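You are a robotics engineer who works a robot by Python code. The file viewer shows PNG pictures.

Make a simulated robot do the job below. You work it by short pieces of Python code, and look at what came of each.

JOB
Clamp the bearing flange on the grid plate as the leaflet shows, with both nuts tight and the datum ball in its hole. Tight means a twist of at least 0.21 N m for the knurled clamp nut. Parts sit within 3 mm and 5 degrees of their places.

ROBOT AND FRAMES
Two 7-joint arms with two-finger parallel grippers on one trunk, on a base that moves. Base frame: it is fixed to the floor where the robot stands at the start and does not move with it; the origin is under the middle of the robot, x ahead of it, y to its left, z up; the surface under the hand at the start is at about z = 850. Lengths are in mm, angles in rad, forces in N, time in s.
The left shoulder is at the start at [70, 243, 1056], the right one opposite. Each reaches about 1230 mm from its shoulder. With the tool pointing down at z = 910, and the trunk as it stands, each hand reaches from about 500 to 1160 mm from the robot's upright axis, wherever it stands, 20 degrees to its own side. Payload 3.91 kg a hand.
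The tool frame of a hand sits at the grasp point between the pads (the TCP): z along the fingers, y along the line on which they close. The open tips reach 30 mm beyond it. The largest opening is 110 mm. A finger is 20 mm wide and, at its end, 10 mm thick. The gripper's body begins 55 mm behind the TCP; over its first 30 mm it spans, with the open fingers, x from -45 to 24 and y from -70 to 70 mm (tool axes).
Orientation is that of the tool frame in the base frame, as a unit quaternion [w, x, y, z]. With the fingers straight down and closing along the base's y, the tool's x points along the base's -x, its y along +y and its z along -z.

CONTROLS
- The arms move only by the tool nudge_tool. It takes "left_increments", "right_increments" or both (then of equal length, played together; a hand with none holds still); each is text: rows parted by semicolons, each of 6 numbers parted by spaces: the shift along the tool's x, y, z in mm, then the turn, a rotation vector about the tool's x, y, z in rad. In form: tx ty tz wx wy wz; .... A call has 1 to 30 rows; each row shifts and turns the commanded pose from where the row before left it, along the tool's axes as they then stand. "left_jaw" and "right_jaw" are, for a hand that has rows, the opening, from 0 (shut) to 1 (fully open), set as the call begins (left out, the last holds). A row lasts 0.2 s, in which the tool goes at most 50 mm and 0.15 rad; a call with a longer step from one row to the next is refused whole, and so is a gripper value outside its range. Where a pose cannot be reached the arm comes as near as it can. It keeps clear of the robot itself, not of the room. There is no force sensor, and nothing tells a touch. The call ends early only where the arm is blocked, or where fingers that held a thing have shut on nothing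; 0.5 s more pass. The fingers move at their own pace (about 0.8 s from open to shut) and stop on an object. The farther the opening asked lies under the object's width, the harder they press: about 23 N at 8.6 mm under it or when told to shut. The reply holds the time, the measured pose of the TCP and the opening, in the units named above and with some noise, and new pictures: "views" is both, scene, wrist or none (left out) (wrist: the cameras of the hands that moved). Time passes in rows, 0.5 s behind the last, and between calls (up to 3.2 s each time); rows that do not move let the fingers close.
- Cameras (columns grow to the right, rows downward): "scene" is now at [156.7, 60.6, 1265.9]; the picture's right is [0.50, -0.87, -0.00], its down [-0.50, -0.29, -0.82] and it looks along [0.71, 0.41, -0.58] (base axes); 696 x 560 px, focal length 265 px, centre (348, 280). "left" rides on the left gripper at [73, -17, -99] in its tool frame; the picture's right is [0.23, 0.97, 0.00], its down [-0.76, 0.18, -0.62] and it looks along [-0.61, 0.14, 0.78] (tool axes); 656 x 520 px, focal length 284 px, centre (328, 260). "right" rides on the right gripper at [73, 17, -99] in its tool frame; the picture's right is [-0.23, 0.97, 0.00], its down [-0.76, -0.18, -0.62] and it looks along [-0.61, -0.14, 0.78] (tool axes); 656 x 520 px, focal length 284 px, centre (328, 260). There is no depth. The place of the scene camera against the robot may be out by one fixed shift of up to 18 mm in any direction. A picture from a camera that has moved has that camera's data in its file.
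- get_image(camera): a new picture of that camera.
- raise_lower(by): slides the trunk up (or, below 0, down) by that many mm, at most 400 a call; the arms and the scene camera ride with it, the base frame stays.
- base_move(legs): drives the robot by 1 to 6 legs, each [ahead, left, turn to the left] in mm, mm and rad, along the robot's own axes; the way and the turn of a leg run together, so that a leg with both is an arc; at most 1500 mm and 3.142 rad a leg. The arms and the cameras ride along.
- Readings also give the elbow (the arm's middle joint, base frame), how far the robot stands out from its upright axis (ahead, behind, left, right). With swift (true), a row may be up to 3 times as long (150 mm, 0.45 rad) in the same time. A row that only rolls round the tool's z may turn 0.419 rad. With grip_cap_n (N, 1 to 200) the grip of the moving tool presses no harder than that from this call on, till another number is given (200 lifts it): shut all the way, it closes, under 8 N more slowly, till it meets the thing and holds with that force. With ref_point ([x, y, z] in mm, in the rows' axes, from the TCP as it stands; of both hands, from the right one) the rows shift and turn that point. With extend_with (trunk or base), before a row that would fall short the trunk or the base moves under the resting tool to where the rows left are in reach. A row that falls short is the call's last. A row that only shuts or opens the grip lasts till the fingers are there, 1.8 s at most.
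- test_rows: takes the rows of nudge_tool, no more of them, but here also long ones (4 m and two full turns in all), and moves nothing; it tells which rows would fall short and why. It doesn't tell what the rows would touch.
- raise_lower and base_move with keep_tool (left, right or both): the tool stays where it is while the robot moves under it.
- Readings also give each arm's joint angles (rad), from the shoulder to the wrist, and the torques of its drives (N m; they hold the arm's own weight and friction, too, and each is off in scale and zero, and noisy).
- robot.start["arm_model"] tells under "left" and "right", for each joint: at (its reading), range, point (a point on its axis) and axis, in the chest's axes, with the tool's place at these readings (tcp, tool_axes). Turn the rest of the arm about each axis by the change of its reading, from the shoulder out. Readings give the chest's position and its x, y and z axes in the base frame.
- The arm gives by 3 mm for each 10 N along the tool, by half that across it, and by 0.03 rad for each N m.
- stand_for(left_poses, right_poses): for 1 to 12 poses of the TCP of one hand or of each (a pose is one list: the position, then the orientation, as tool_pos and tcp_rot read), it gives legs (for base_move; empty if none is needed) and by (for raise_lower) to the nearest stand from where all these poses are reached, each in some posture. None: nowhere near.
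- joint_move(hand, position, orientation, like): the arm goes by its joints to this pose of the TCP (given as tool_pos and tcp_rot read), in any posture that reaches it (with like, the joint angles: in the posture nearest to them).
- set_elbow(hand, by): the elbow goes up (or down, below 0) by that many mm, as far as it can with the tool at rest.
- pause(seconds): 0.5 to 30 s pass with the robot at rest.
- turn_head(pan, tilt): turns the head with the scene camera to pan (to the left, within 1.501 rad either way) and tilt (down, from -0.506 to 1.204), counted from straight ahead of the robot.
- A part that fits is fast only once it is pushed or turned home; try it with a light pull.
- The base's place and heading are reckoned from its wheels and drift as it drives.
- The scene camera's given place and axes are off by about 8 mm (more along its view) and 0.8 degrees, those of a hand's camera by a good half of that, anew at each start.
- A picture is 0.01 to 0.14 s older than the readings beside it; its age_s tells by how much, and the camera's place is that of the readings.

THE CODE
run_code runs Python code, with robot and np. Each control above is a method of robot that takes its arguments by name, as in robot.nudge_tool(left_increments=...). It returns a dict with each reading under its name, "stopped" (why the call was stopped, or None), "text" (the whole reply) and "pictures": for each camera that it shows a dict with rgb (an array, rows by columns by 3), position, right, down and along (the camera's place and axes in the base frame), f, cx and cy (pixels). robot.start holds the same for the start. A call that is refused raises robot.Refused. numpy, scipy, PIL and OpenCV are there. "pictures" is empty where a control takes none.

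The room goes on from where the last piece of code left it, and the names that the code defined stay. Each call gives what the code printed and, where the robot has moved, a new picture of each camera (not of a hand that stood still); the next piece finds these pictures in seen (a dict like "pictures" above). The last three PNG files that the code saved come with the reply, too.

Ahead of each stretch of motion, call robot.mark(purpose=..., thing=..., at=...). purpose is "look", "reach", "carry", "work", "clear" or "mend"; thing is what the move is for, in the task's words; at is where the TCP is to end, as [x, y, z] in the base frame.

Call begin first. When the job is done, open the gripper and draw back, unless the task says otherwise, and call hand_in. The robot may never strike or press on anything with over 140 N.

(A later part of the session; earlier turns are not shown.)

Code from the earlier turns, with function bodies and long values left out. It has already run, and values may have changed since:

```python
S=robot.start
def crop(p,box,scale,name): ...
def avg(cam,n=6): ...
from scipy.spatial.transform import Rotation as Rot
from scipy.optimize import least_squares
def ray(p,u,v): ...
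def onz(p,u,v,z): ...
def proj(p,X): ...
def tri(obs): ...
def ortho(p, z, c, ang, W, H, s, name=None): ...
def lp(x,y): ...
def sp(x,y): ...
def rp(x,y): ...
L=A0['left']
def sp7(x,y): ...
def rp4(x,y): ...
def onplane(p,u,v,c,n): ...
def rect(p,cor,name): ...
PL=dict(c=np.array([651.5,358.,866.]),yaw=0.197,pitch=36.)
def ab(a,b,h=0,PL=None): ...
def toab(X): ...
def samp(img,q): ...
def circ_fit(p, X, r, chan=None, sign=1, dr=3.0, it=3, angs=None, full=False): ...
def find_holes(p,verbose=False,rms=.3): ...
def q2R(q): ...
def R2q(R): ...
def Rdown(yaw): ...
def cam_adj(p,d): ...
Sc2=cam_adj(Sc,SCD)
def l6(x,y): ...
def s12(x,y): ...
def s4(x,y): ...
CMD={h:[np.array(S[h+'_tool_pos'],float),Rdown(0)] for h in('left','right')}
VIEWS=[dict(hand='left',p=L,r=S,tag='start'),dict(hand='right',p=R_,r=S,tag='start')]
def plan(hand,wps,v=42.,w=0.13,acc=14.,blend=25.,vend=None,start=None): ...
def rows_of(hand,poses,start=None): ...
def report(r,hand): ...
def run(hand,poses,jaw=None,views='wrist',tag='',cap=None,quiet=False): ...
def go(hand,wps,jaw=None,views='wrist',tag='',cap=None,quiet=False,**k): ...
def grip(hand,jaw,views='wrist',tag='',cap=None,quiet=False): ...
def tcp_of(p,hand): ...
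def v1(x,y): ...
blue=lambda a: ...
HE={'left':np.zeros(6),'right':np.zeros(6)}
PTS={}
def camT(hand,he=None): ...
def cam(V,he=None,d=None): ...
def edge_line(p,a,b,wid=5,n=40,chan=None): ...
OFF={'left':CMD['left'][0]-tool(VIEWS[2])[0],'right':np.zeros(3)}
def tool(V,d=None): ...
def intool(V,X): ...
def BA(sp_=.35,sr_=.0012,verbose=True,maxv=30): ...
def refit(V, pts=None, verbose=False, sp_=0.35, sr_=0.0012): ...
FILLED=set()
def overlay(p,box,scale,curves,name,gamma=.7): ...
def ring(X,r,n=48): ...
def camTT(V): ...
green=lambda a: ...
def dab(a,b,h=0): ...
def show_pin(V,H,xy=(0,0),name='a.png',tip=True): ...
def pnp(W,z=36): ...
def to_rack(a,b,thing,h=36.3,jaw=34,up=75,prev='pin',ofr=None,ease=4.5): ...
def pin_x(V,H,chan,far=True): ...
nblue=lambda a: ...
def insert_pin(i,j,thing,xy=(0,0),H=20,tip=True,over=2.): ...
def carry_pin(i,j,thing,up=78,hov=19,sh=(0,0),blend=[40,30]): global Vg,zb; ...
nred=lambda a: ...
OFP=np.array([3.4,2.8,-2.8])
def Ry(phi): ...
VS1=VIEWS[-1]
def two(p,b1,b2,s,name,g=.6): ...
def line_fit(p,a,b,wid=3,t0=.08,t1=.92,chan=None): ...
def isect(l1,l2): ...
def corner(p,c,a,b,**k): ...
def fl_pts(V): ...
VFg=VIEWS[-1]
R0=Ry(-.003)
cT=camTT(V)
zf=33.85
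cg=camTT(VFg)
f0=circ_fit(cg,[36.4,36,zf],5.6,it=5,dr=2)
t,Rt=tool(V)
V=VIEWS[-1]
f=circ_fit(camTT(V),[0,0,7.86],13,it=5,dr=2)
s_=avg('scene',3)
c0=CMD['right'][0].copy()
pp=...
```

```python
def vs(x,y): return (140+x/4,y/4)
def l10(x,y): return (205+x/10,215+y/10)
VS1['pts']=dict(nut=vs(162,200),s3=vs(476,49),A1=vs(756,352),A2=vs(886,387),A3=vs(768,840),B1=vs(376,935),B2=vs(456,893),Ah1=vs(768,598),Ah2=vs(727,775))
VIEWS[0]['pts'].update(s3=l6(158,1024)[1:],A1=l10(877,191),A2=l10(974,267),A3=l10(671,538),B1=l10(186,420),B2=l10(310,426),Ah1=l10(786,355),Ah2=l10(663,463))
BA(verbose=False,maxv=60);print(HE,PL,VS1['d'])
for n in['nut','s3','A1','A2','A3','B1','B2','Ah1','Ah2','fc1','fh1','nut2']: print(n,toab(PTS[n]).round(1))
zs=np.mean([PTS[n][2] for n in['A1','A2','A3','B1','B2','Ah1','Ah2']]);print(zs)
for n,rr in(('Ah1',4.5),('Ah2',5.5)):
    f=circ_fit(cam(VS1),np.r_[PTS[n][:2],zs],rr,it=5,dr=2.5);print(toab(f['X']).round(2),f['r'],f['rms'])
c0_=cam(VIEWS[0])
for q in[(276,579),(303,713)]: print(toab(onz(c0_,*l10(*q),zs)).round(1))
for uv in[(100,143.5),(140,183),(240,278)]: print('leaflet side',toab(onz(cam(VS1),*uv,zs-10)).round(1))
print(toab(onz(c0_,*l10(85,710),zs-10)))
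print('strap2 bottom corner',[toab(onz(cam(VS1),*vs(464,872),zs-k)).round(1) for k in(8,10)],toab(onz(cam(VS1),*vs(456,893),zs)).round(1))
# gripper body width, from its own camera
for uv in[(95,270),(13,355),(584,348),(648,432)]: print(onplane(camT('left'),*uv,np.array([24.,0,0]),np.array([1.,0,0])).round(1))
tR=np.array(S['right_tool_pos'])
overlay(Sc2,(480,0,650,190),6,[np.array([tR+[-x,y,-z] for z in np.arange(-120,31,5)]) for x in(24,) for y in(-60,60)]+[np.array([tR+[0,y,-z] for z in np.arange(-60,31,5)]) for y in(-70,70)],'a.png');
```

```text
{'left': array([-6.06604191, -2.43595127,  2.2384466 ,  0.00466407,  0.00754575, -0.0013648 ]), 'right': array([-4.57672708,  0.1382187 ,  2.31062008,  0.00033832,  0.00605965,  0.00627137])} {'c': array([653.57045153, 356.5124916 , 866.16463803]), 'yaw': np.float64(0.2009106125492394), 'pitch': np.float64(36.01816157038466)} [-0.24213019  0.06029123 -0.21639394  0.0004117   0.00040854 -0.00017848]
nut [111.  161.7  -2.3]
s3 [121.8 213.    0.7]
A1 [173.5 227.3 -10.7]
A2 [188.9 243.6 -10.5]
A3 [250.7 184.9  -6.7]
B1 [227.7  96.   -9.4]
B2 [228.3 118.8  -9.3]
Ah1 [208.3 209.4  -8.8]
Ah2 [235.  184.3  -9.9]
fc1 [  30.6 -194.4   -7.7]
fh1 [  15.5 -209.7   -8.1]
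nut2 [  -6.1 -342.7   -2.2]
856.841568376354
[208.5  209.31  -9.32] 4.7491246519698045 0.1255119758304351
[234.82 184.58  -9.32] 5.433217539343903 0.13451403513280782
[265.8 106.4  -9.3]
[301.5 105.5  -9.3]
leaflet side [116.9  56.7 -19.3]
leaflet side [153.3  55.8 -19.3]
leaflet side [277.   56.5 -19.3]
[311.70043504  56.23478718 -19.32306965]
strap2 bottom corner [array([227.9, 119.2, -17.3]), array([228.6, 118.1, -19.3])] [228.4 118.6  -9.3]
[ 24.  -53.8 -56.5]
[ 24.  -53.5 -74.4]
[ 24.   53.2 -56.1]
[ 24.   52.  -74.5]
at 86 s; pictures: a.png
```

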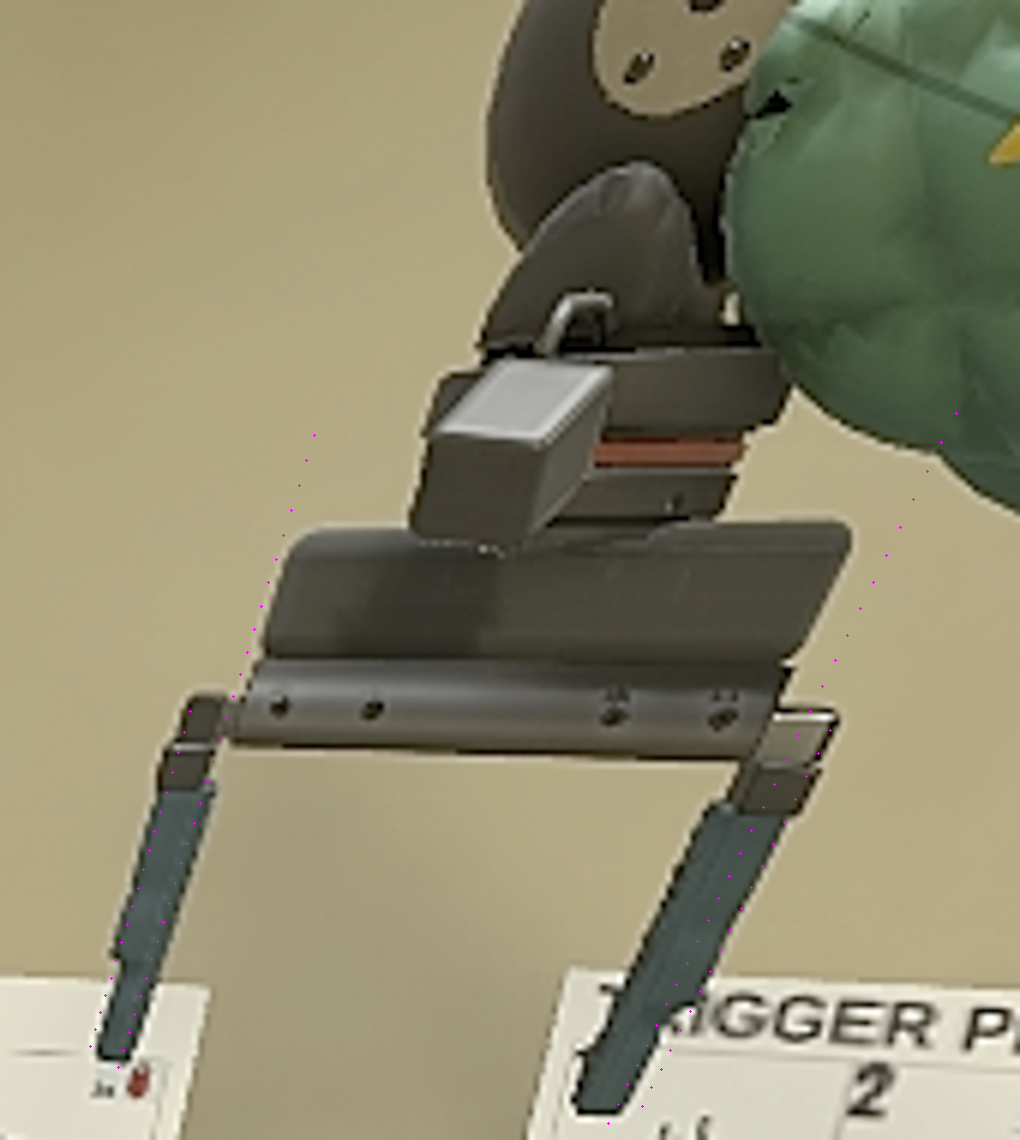

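```python
OFS=CMD['left'][0]-tool(VS1)[0];print(OFS)
robot.mark(purpose='reach',thing='first orange strap',at=list(ab(214.3,203.8,15)))
RS=Ry(-.754+.003);tg=ab(214.3,203.8,14.8)+OFS
go('left',[(tg+[0,0,40],RS),(tg,RS)],jaw=36,acc=10,tag='at strap1');V=VIEWS[-1]
def strap_in_tool(V,z0,x0=8,y0=0):
    cT=camTT(V);z=z0
    for k in range(3):
        f1=circ_fit(cT,[x0,y0,z],4.7,chan=lambda a:a[...,0],it=4,dr=2.5);f2=circ_fit(cT,[x0-36,y0,z],5.4,chan=lambda a:a[...,0],it=4,dr=2.5)
        d=np.linalg.norm(f1['X']-f2['X']);cz=cT['position'][2];x0,y0=f1['X'][:2]
        if k<2: z=cz+(z-cz)*36/d;x0,y0=onz(cT,*f1['uv'],z)[:2]
    print('h1',f1['X'].round(2),round(f1['r'],2),round(f1['rms'],2),'h2',f2['X'].round(2),round(f2['r'],2),round(f2['rms'],2),'d',round(d,2))
    return f1['X'],f2['X']
print(toab(tool(V)[0]),intool(V,ab(208.5,209.31,-9.3)),intool(V,ab(234.82,184.58,-9.3)))
h1_,h2_=strap_in_tool(V,24)
overlay(camTT(V),(270,100,410,310),5,[ring(h1_,4.7),ring(h2_,5.4)],'a.png');
```

```text
[ 3.15104471 -0.1053858  -2.33048031]
left t 87.9 stop None pos [822.7, 596.9, 880.3] err [-3.3 -2.   1.7] [ 0.001  0.002 -0.003] open 35.7 
  q [-0.937, 2.143, 0.661, 1.471, 1.943, -1.262, -0.286] tq [39.04, 23.39, 16.93, -0.88, 0.67, -1.02, 0.46]
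[213.5097106  202.25578622  13.97536085] [ 8.43944073  1.74348963 23.28814375] [-27.67575796   1.67948573  23.22791477]
h1 [ 9.94  2.01 21.3 ] 4.49 0.08 h2 [-26.06   1.96  21.3 ] 5.43 0.12 d 36.0
at 88 s; pictures: scene, left, a.png
```

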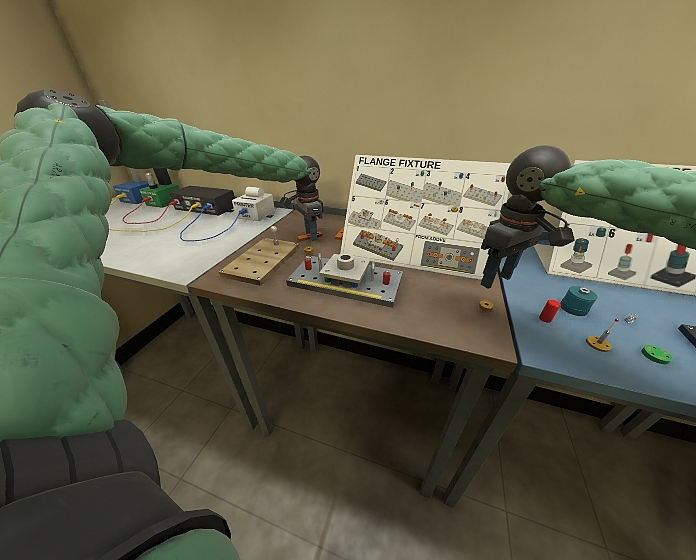

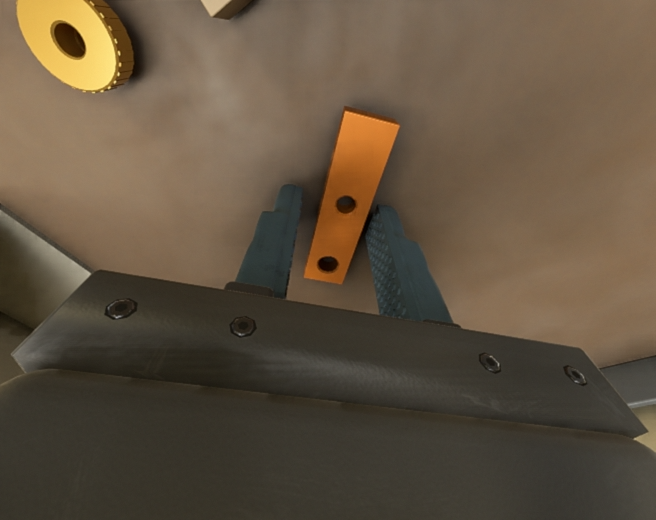

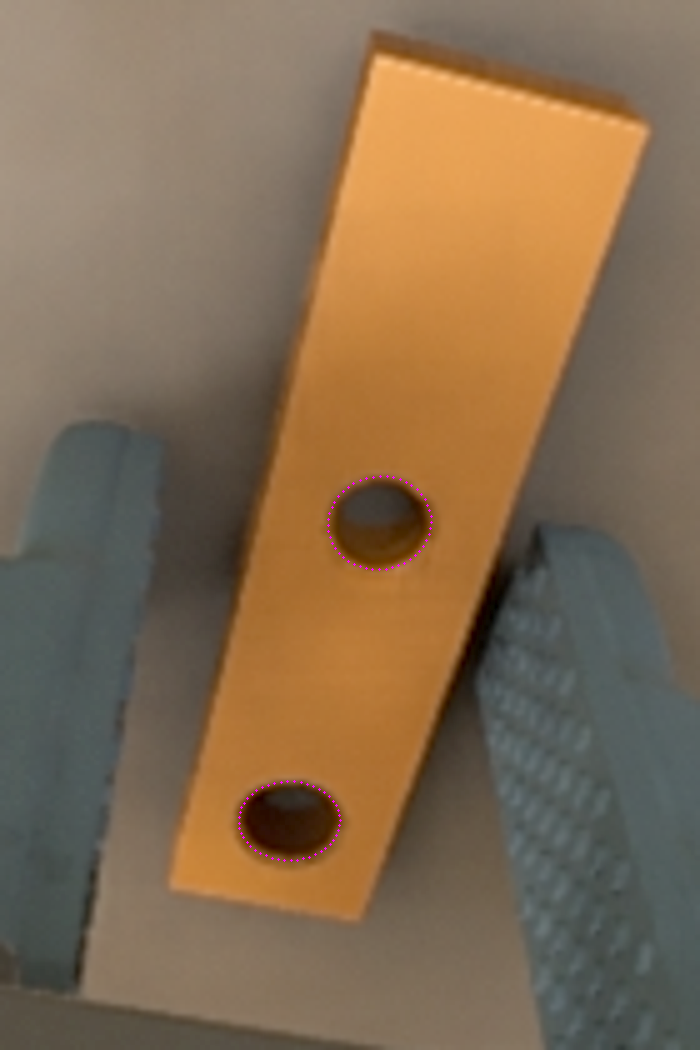

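```python
cT=camTT(V);X=onz(cT,270+377/5,100+53/5,22);print(X,[onz(cT,270+373/5,100+30/5,22+k).round(1) for k in(7,8,9,10)])
c0=CMD['left'][0]+RS@[0,1.8,-.8]
run('left',[(c0,RS)]*2,jaw=0,tag='grip strap1');Vg=VIEWS[-1];h1_,h2_=strap_in_tool(Vg,22.5,9)
assert 19<Vg['r']['left_opening']<24
robot.mark(purpose='carry',thing='first orange strap',at=list(ab(0,-81,62)))
RP=Ry(-np.pi/2+.002)
pp=plan('left',[(c0+[0,0,95],RS),(ab(20,165,122)+OFP,Ry(-1.1)),(ab(0,-81,122)+OFP,RP),(ab(0,-81,96)+OFP,RP)],blend=[45,60,18])
print(len(pp),robot.test_rows(left_increments=rows_of('left',pp))['text'])
# clearance of the hand's box and camera from the leaflet wedge
def leaf_clear(poses,hand='left',op=30):
    sg=-1 if hand=='left' else 1;w=max(55,op/2+17)
    B=np.array([[x,y,z] for x in(-45,0,25) for y in(-w,-w/2,0,w/2,w) for z in(-55,-100)]+[[x,y,z] for x in(-10,10) for y in(-op/2-15,op/2+15) for z in(30,0)]+[[x,sg*17+y,z] for x in(55,105) for y in(-22,22) for z in(-90,-140)]+[[55*np.cos(a),55*np.sin(a),z] for a in np.linspace(0,6.28,13) for z in(-140,-190)])
    out=[]
    for p_,Rm in poses:
        Q=np.array([toab(p_+Rm@b) for b in B])
        d1=Q[:,1]-57;d2=((105+(Q[:,2]+17)*.535)-Q[:,0])*.88;d3=-362-Q[:,1]
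        out.append(np.min(np.maximum(np.maximum(d1,d2),d3)))
    return np.round(out)
cl=leaf_clear(pp);print(cl);assert cl.min()>20
run('left',pp,tag='hover strap1');V=VIEWS[-1];FILLED|={(-1,0),(0,0),(1,0),(0,1),(0,-1)};pnp(V,30);print(V['holes'].keys())
h1_,h2_=strap_in_tool(V,22.5,9)
overlay(camTT(V),(270,100,410,310),5,[ring(h1_,4.7),ring(h2_,5.4)],'a.png');
```

```text
[47.21665993 -8.44918227 22.        ] [array([47.6, -8.5, 29. ]), array([47.4, -8.5, 30. ]), array([47.2, -8.4, 31. ]), array([47.1, -8.3, 32. ])]
left t 88.8 stop None pos [824.0, 598.4, 882.2] err [-3.  -2.   2.8] [ 0.001  0.002 -0.003] open 21.3 
  q [-0.939, 2.145, 0.663, 1.464, 1.946, -1.264, -0.291] tq [39.52, 22.27, 17.82, -0.99, 0.69, -1.14, 0.56]
h1 [10.43 -0.   22.58] 4.54 0.13 h2 [-25.57   0.05  22.58] 5.23 0.21 d 36.0
16 every row is in reach
[ 76.  76.  76.  71.  65.  78.  95.  87.  96. 100. 103. 106. 109. 111. 103. 100.]
left t 92.9 stop None pos [671.8, 276.0, 962.6] err [-1.3 -3.9  3.2] [ 0.003  0.    -0.003] open 21.3 
  q [-0.794, 2.26, 0.813, 2.061, 1.932, -1.267, -0.429] tq [36.65, 17.56, 16.99, -0.57, 0.66, -1.1, 0.76]
  PNP hover strap1 2 [  1.36 -80.85  65.38] [ 0.0031  0.0007 -0.0039] cmd-true [ 2.08  2.47 -2.18] [9.9, 1.3, 1055.7]
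dict_keys([(-1, -3), (-1, -2)])
h1 [10.03 -0.16 22.66] 4.81 0.44 h2 [-25.97   0.03  22.66] 5.71 0.43 d 36.0
at 93 s; pictures: scene, left, a.png
```

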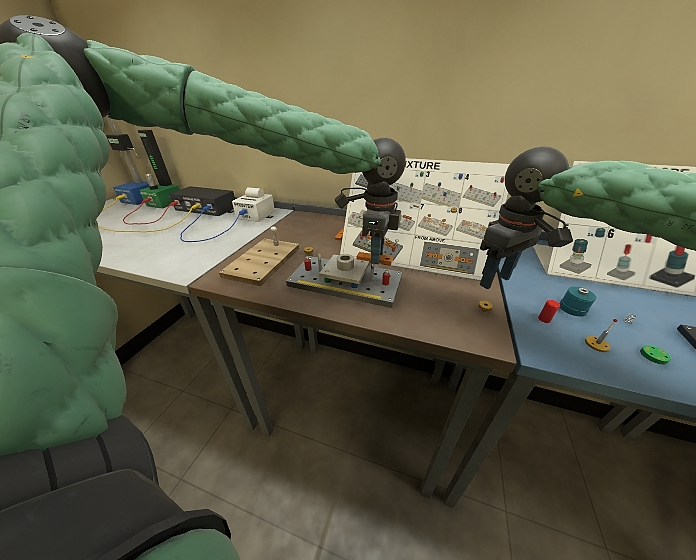

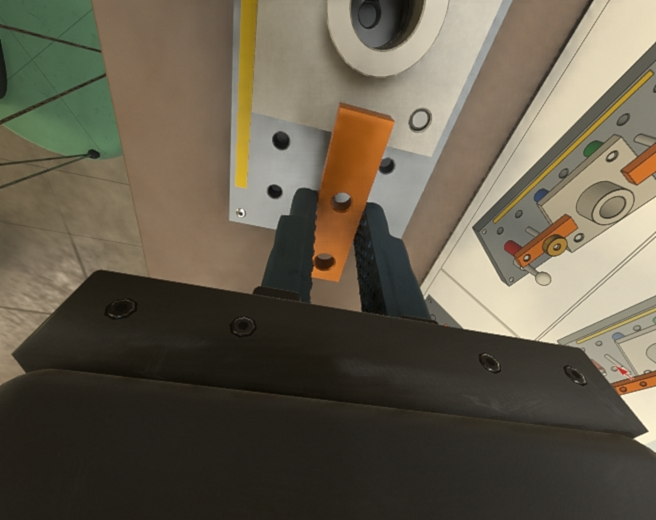

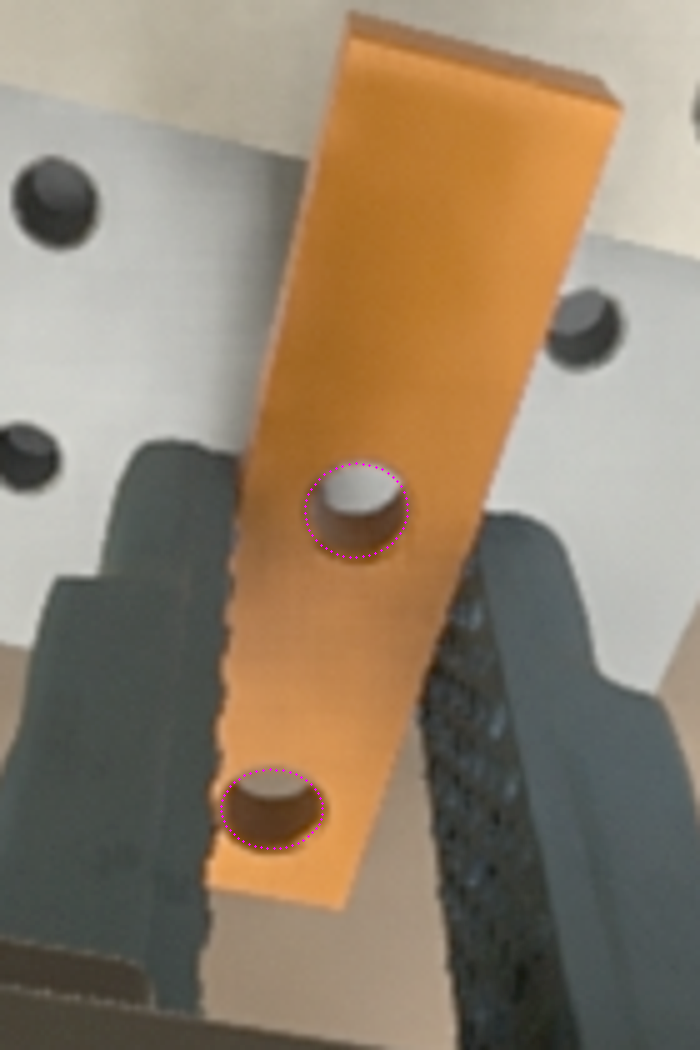

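```python
def pnp2(W,feats,sp=.6,sr=.002,its=2):
    for it in range(its):
        X=[];U=[]
        for Xw,rr,kw in feats:
            f=circ_fit(cam(W),Xw,rr,it=4,**kw)
            if f is None: continue
            if it==its-1: print('   ',toab(Xw).round(0),(toab(f['X'])-toab(Xw))[:2].round(2),round(f['r'],2),round(f['rms'],2))
            if f['rms']<.33 and abs(f['r']-rr)<1: X.append(Xw);U.append(f['uv'])
        s=least_squares(lambda d:np.r_[(proj(cam(W,d=d),X)-U).ravel()/.25,d[:3]/sp,d[3:]/sr],np.zeros(6),x_scale=[1,1,1,.003,.003,.003],loss='soft_l1',f_scale=2);W['d']=s.x
    t,Rt=tool(W);print('  pnp2',len(X),s.x.round(4),toab(t).round(2),'cmd-true',(W['cmd'][0]-t).round(2),Rot.from_matrix(Rt@W['cmd'][1].T).as_rotvec().round(4))
FE_R=[(ab(-36,-108),5.2,dict(dr=2.5)),(ab(-36,-72),5.3,dict(dr=2.5)),(ab(36,-72),5.2,dict(dr=2.2,angs=.2+np.linspace(-2,2,36))),(ab(0,0),5.4,dict(dr=2)),(ab(36,-36,29),3.6,dict(dr=1.2,sign=-1)),(ab(0,0,56.6),13,dict(dr=2,angs=.2-np.pi/2+np.linspace(-1.6,1.6,36)))]
pnp2(V,FE_R)
t,Rt=tool(V);H1=np.array([10.4,0,31.6]);H2=np.array([-25.6,.05,31.6]);print(toab(t+Rt@H1),toab(t+Rt@H2))
overlay(cam(V),(225,0,465,290),4,[ring(X,rr) for X,rr,_ in FE_R]+[ring(ab(0,-72,55.5),3)],'a.png')
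# stud tops from earlier views
for nm,b_ in(('R',-72),('L',72)):
    ob=[]
    for W in VIEWS:
        if W.get('holes') and len(W['holes'])>4:
            f=circ_fit(cam(W),ab(0,b_,55.5),3.1,sign=-1,dr=1.5,it=4)
            if f and f['rms']<.15 and 2.5<f['r']<3.6: ob.append((cam(W),*f['uv']));print(W['tag'][:15],toab(f['X']).round(2),round(f['r'],2),round(f['rms'],2))
    if len(ob)>1: print(nm,toab(tri(ob)[0]))
```

```text
[ -36. -108.    0.] [-0.01  0.04] 5.41 0.13
    [-36. -72.   0.] [-0.04 -0.01] 5.65 0.09
    [ 36. -72.   0.] [-0.17 -0.02] 5.56 0.13
    [ 36. -36.  29.] [ 0.17 -0.03] 3.93 0.07
  pnp2 4 [-0.5871  0.8442 -0.6391  0.0002 -0.0002  0.0018] [  1.27 -80.89  94.99] cmd-true [ 2.18  2.44 -1.79] [ 0.0023  0.0001 -0.0023]
[  1.2838761  -70.4200431   63.41534288] [   1.32480987 -106.41995993   63.33280396]
hover second gr [ -0.08 -71.81  55.5 ] 3.03 0.03
in second green [ -0.09 -71.75  55.5 ] 3.0 0.04
pull second gre [ -0.12 -71.78  55.5 ] 3.0 0.03
repress g2 [ -0.09 -71.76  55.5 ] 3.0 0.02
repull g2 [ -0.19 -71.84  55.5 ] 2.99 0.02
repull2 g2 [ -0.   -71.85  55.5 ] 3.02 0.05
repress2 g2 [ -0.13 -71.83  55.5 ] 3.0 0.02
R [  0.11355394 -71.92050536  54.93990654]
hover first blu [-0.15 71.51 55.5 ] 2.97 0.04
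at 93 s; pictures: a.png
```

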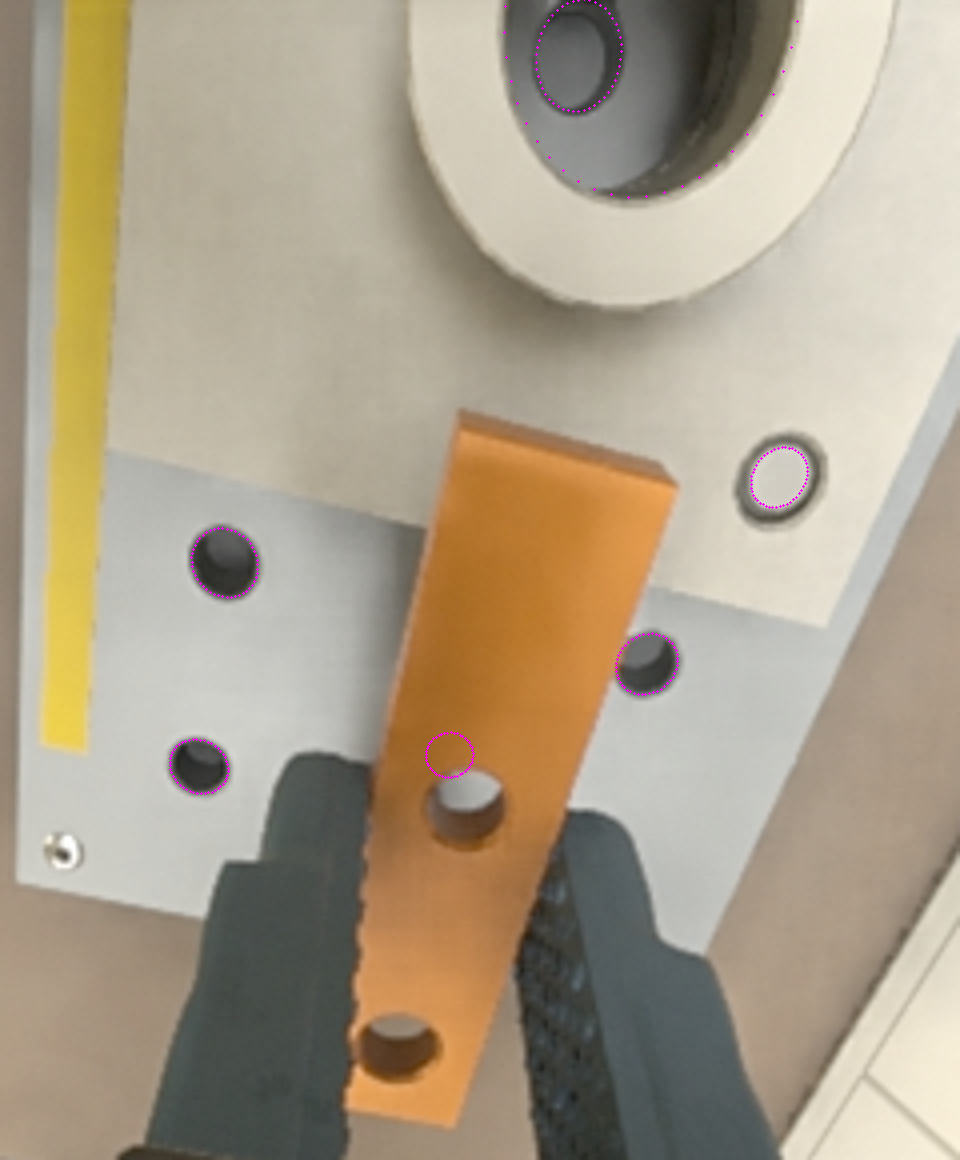

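```python
c0=CMD['left'][0].copy();e=(-1.25,-1.45)
run('left',[(c0+dab(e[0]*k,e[1]*k,z),RP) for k,z in((.7,-1.5),(1,-4),(1,-7),(1,-10),(1,-13),(1,-16))],tag='on stud strap1');V=VIEWS[-1]
pnp2(V,FE_R[:3]+FE_R[4:5]);t,Rt=tool(V);print(toab(t+Rt@H1),toab(t+Rt@H2))
overlay(camTT(V),(270,90,410,310),5,[ring([10.4,0,22.6],4.6),ring([-25.6,0,22.6],5.4)],'a.png');
```

```text
left t 94.7 stop None pos [669.5, 276.0, 944.1] err [-2.7 -2.3  0.7] [ 0.002 -0.001 -0.003] open 21.3 
  q [-0.812, 2.262, 0.799, 2.07, 1.913, -1.243, -0.419] tq [36.08, 17.66, 16.23, 0.12, 0.75, -1.01, 0.71]
    [ -36. -108.    0.] [0.01 0.05] 5.44 0.09
    [-36. -72.   0.] [-0.02 -0.06] 5.63 0.06
    [ 36. -72.   0.] [-0.15  0.08] 5.58 0.11
    [ 36. -36.  29.] [ 0.11 -0.04] 3.95 0.05
  pnp2 4 [-0.3962  0.289  -0.2013 -0.0004 -0.0005  0.0007] [ -0.19 -81.28  77.89] cmd-true [ 2.6   1.44 -0.69] [-0.0002 -0.0017 -0.0028]
[ -0.13366167 -70.89571397  46.28605592] [  -0.11395621 -106.8957385    46.30463593]
at 95 s; pictures: scene, left, a.png
```

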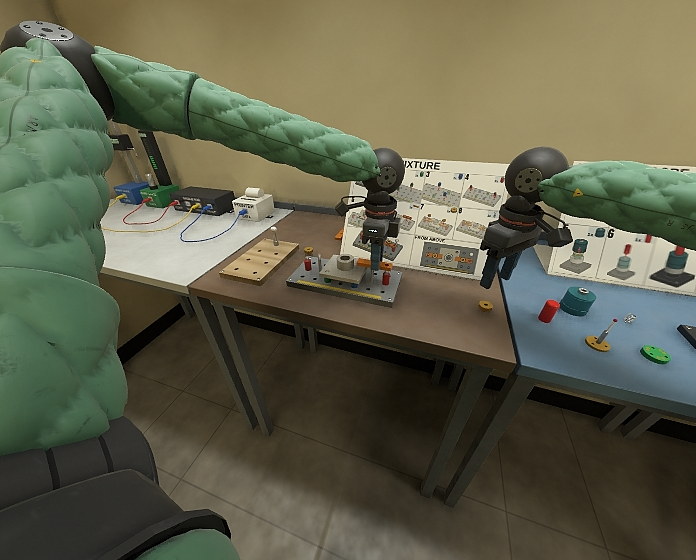

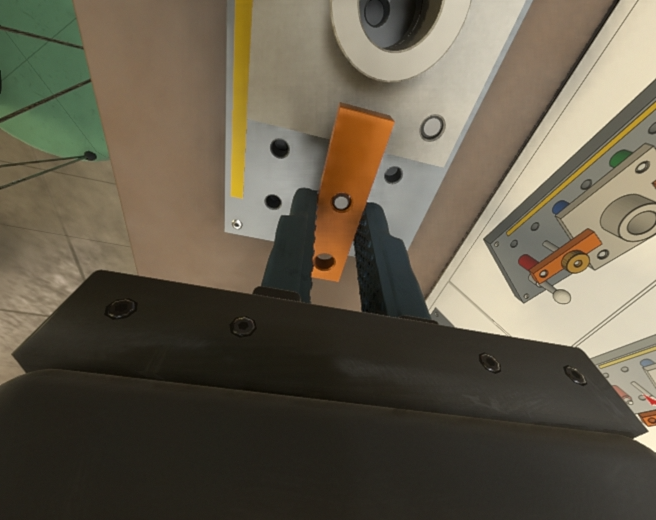

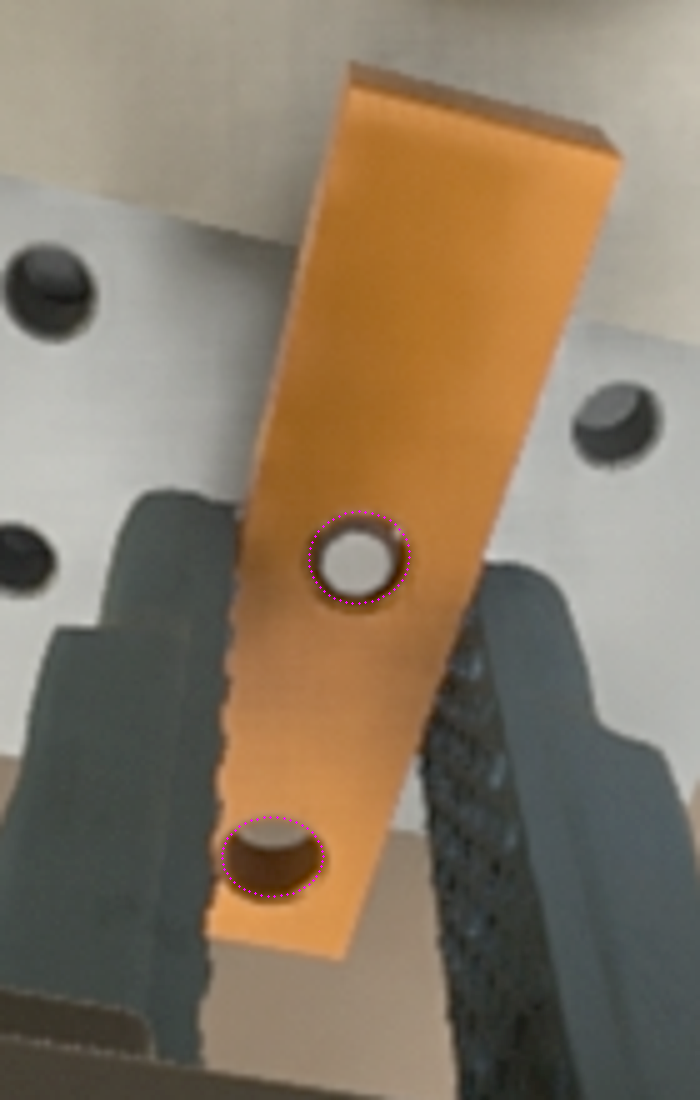

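```python
c0=CMD['left'][0].copy()
go('left',[(c0+dab(.1,-.4,-4),None),(c0+dab(.1,-.4,-19),None)],v=5,acc=4,blend=2,tag='seat strap1');V=VIEWS[-1]
pnp2(V,FE_R[:3]+FE_R[4:5]);t,Rt=tool(V);print(toab(t+Rt@H1),toab(t+Rt@H2))
overlay(camTT(V),(270,90,410,310),5,[ring([10.4,0,22.6],4.6),ring([-25.6,0,22.6],5.4)],'a.png');
s_=avg('scene',3);crop(s_,(280,230,410,320),10,'b.png')
```

```text
left t 96.2 stop None pos [670.6, 275.8, 928.8] err [-1.8 -2.1  4.4] [ 0.003 -0.003 -0.003] open 21.3 
  q [-0.834, 2.262, 0.798, 2.073, 1.888, -1.227, -0.408] tq [33.62, 15.97, 13.35, 0.33, 0.74, -1.28, 0.49]
    [ -36. -108.    0.] [0.01 0.11] 5.42 0.11
    [-36. -72.   0.] [-0.1  -0.08] 5.57 0.08
    [ 36. -72.   0.] [0.09 0.15] 5.4 0.18
    [ 36. -36.  29.] [ 0.03 -0.09] 3.9 0.04
  pnp2 4 [-0.3587  0.613  -0.2566 -0.0012 -0.      0.0004] [ -0.16 -81.6   61.49] cmd-true [ 2.68  1.38 -3.29] [ 0.0007 -0.0026 -0.0026]
[ -0.06713048 -71.19745572  29.89326194] [  -0.03824287 -107.19747834   29.88723589]
at 96 s; pictures: scene, left, a.png, b.png
```

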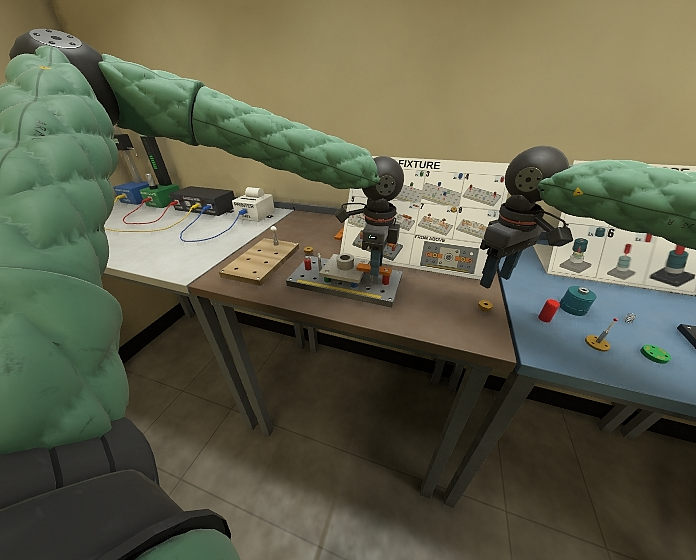

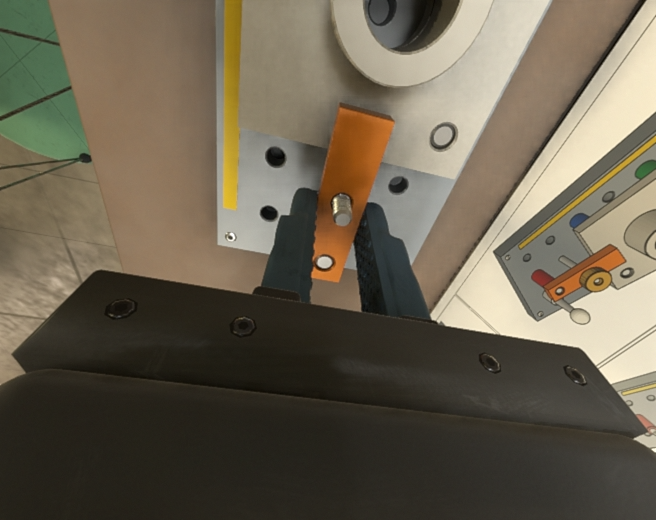

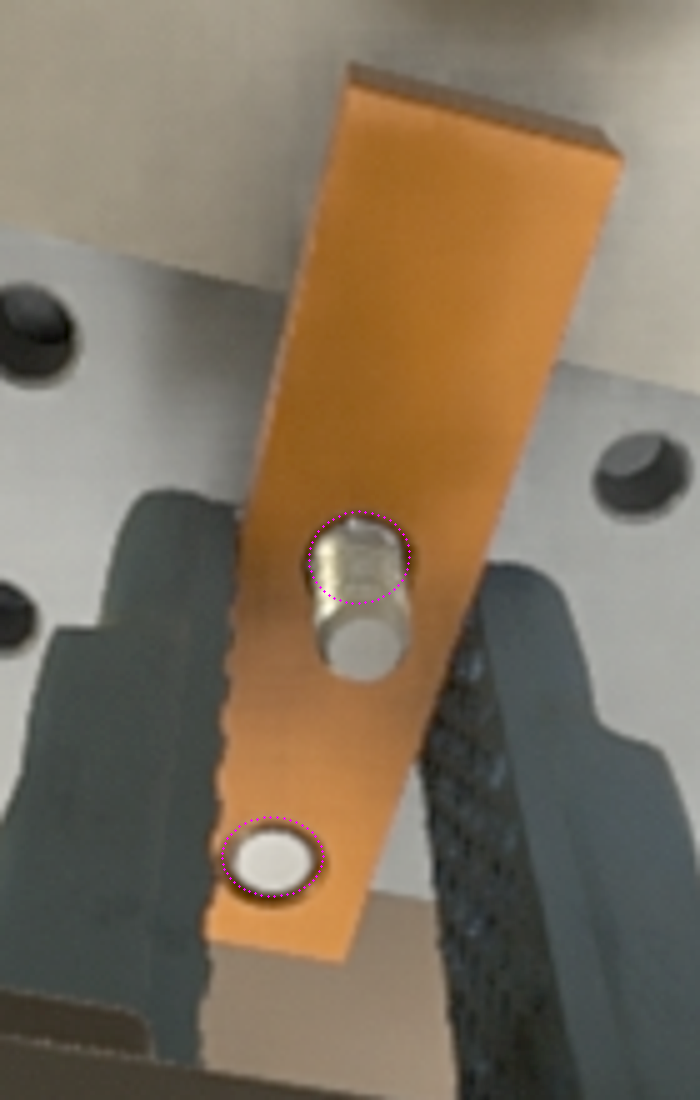

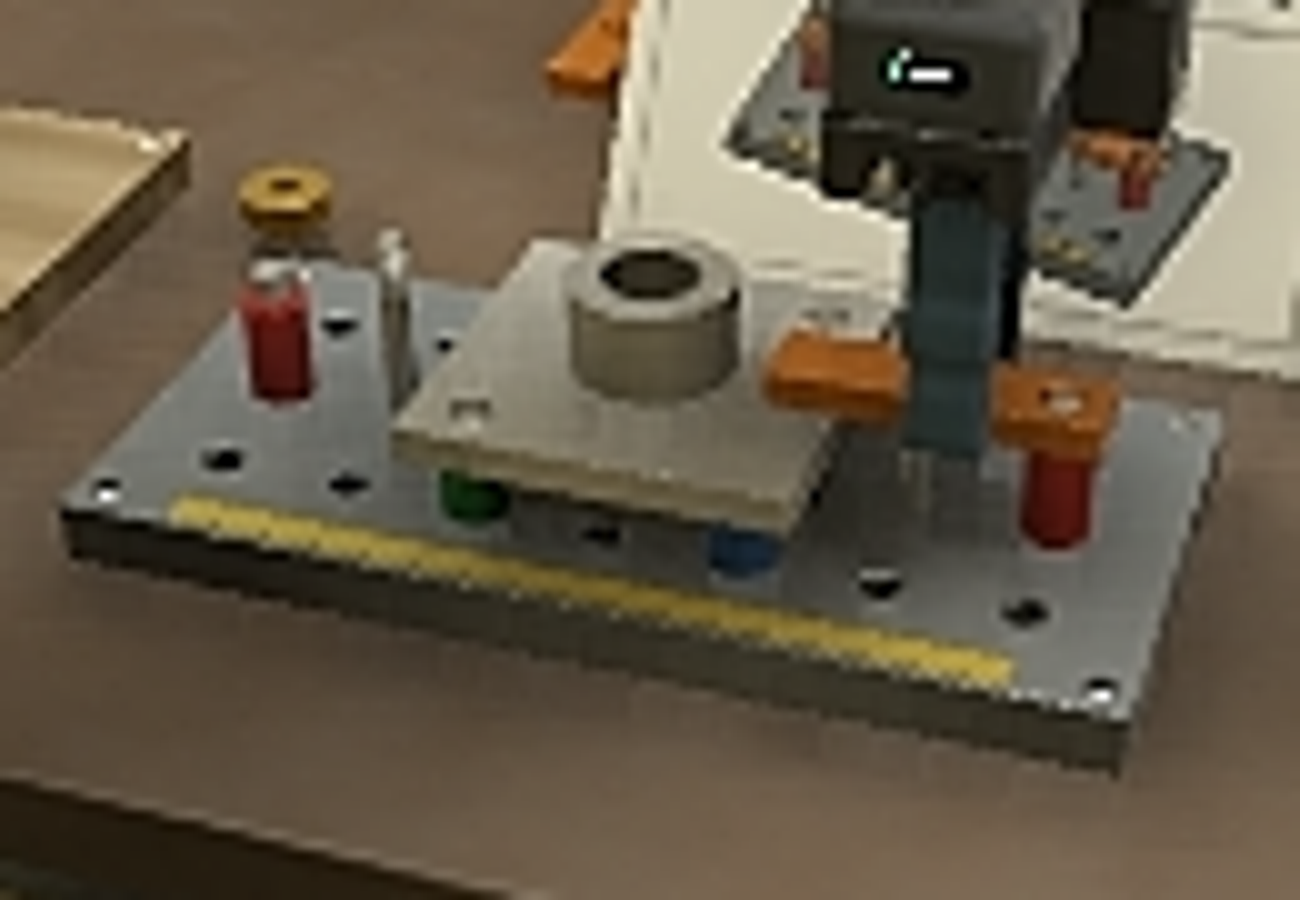

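```python
c0=CMD['left'][0].copy()
robot.mark(purpose='clear',thing='first orange strap',at=list(ab(0,-81,120)))
run('left',[(c0+[0,0,1.5],RP),(c0+[0,0,2],RP)],jaw=64,views=None,quiet=True)
robot.mark(purpose='reach',thing='second orange strap',at=list(ab(275,122,15)))
RS=Ry(-.026+.003);OFS=np.array([3.1,1.2,-2.2])
pp=plan('left',[(ab(0,-81,118)+OFP,RP),(ab(30,170,118)+OFP,Ry(-.7)),(ab(240,160,100)+OFS,RS),(ab(275,125,65)+OFS,RS)],blend=[25,70,35])
print(len(pp),robot.test_rows(left_increments=rows_of('left',pp))['text'])
cl=leaf_clear(pp,op=64);print(cl);assert cl.min()>9
run('left',pp,tag='above strap2');V=VIEWS[-1]
print(toab(tool(V)[0]));X=intool(V,ab(265.8,106.4,-8.8));print(X)
h1_,h2_=strap_in_tool(V,X[2],X[0],X[1])
```

```text
18 every row is in reach
[75. 85. 93. 89. 85. 83. 80. 81. 95. 95. 72. 48. 43. 45. 42. 28. 16. 13.]
left t 101.8 stop None pos [898.9, 534.5, 930.6] err [-2.3 -0.6  1.6] [ 0.002  0.004 -0.002] open 64.3 
  q [-0.97, 2.337, 0.672, 1.311, 2.087, -1.281, 0.421] tq [46.87, 17.43, 15.26, -2.07, 0.77, -0.96, 0.72]
[275.88545491 124.61359122  64.71473141]
[  9.36767419 -18.54508237  73.5268226 ]
h1 [ 10.47 -17.13  71.9 ] 4.61 0.15 h2 [-25.53 -17.28  71.9 ] 5.15 0.13 d 36.0
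at 102 s; pictures: scene, left
```

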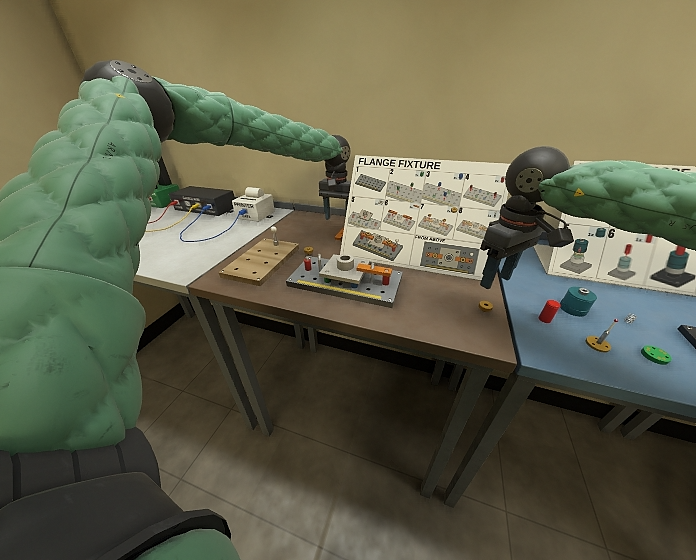

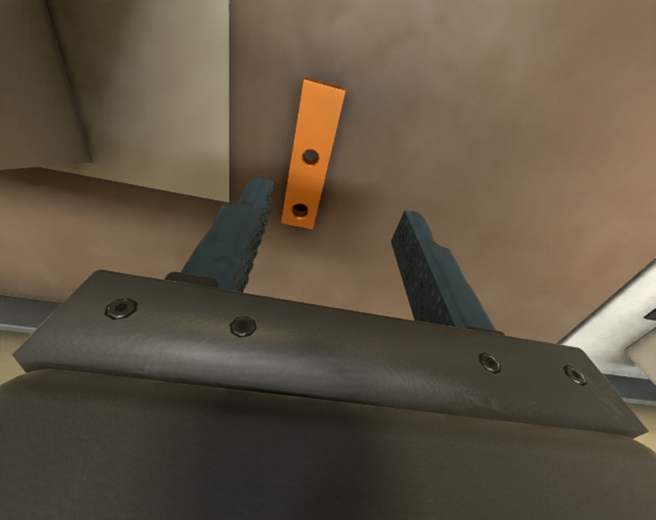

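```python
c0=CMD['left'][0].copy()
go('left',[(c0+RS@[.5,-1.5,20],None),(c0+RS@[.5,-1.5,49],None)],acc=10,blend=8,tag='at strap2');V=VIEWS[-1]
h1_,h2_=strap_in_tool(V,23,10,-15.7);assert 20.5<h1_[2]<25
dz=h1_[2]-22.7
run('left',[(CMD['left'][0]+RS@[0,0,dz*.7],RS)]*3,jaw=0,tag='grip strap2');Vg=VIEWS[-1];h1_,h2_=strap_in_tool(Vg,22.7,10)
overlay(camTT(Vg),(270,90,410,310),5,[ring(h1_,4.6),ring(h2_,5.4)],'a.png');
```

```text
left t 103.2 stop None pos [897.7, 531.1, 881.4] err [-3.3 -2.4  1.4] [ 0.002  0.004 -0.002] open 64.3 
  q [-1.025, 2.337, 0.663, 1.321, 2.073, -1.218, 0.431] tq [46.1, 18.13, 15.29, -1.18, 0.75, -1.16, 0.52]
h1 [  9.83 -15.49  22.55] 4.53 0.15 h2 [-26.17 -15.58  22.55] 5.2 0.11 d 36.0
left t 104.4 stop None pos [899.9, 531.0, 882.0] err [-1.1 -2.5  1.9] [-0.     0.004 -0.002] open 21.6 
  q [-1.023, 2.337, 0.663, 1.321, 2.075, -1.22, 0.429] tq [45.33, 17.71, 15.16, -2.47, 0.8, -1.06, 0.53]
h1 [ 9.85 -0.09 23.13] 4.56 0.13 h2 [-26.14   0.24  23.13] 5.21 0.16 d 36.0
at 104 s; pictures: scene, left, a.png
```

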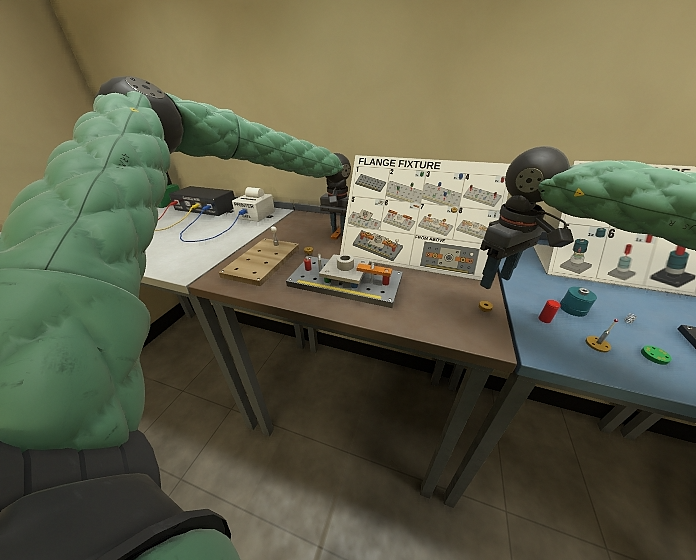

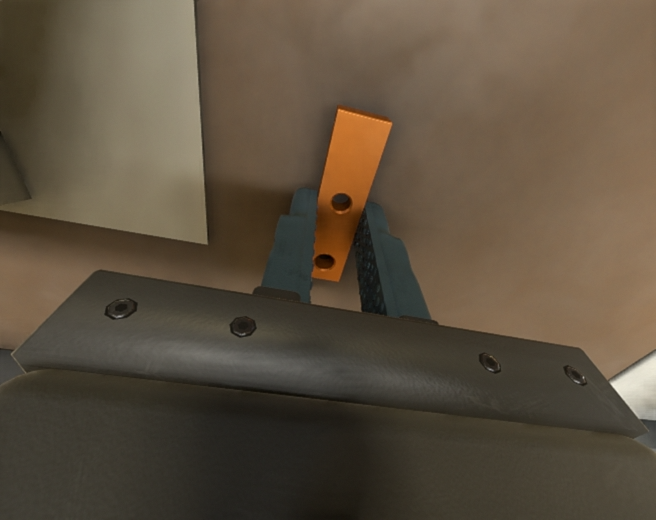

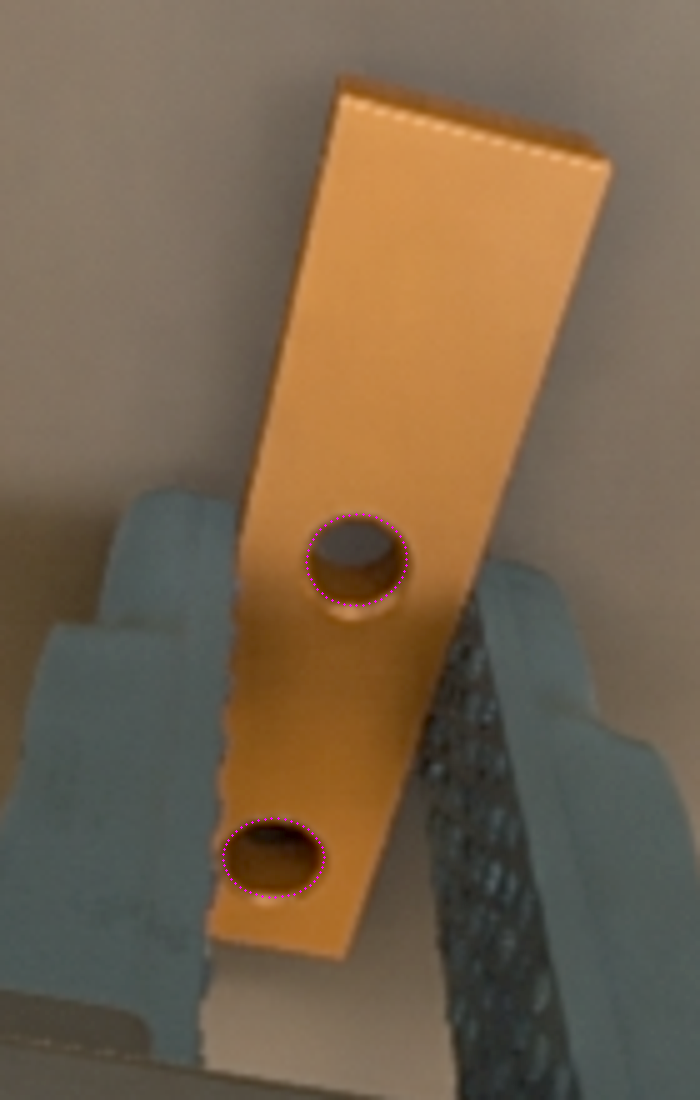

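```python
c0=CMD['left'][0].copy();RP=Ry(np.pi/2+.002)
robot.mark(purpose='carry',thing='second orange strap',at=list(ab(0,81.3,62)))
OFP=np.array([2.8,2.,-2.2])
pp=plan('left',[(c0+dab(0,10,60),RS),(ab(150,150,120)+OFP,Ry(.3)),(ab(0,81.3,122)+OFP,RP),(ab(0,81.3,95)+OFP,RP)],blend=[35,60,18])
print(len(pp),robot.test_rows(left_increments=rows_of('left',pp))['text'])
cl=leaf_clear(pp);print(cl);assert cl.min()>8
run('left',pp,tag='hover strap2');V=VIEWS[-1]
FE_L=[(ab(36,108),5.3,dict(dr=2.5)),(ab(36,72),5.4,dict(dr=2.5)),(ab(-36,72),5.3,dict(dr=2.2,angs=.2+np.pi+np.linspace(-2,2,36))),(ab(-36,36,29),3.8,dict(dr=1.2,sign=-1))]
pnp2(V,FE_L,its=3);t,Rt=tool(V);H1=np.array([9.3,-.05,31.6]);H2=np.array([-26.7,.2,31.6]);print(toab(t+Rt@H1),toab(t+Rt@H2))
overlay(camTT(V),(270,90,410,310),5,[ring(h1_,4.6),ring(h2_,5.4)],'a.png');
```

```text
18 every row is in reach
[ 13.  16.  23.  27.  29.  35.  37.  48.  43.  49.  50.  59.  71.  84.  97. 107. 104. 101.]
left t 109.1 stop None pos [637.8, 436.1, 960.8] err [-2.3 -2.1  1.8] [ 0.     0.    -0.003] open 21.6 
  q [-0.408, 2.185, 0.302, 2.065, 2.005, -1.166, 2.395] tq [27.49, 29.62, 16.64, -1.68, 0.85, -0.96, 0.64]
    [ 36. 108.   0.] [-0.06 -0.02] 5.42 0.11
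    [36. 72.  0.] [0.12 0.04] 5.71 0.09
    [-36.  72.   0.] [-0.01 -0.01] 5.66 0.09
    [-36.  36.  29.] [-0.02  0.01] 3.95 0.04
  pnp2 4 [-0.2606 -0.4845 -0.3175 -0.0002  0.0004 -0.0002] [ 0.73 80.14 93.84] cmd-true [ 1.85  2.99 -1.04] [-0.0022  0.0007 -0.0041]
[ 0.72692418 70.77580692 62.26249858] [  0.55322109 106.77618427  62.19067705]
at 109 s; pictures: scene, left, a.png
```

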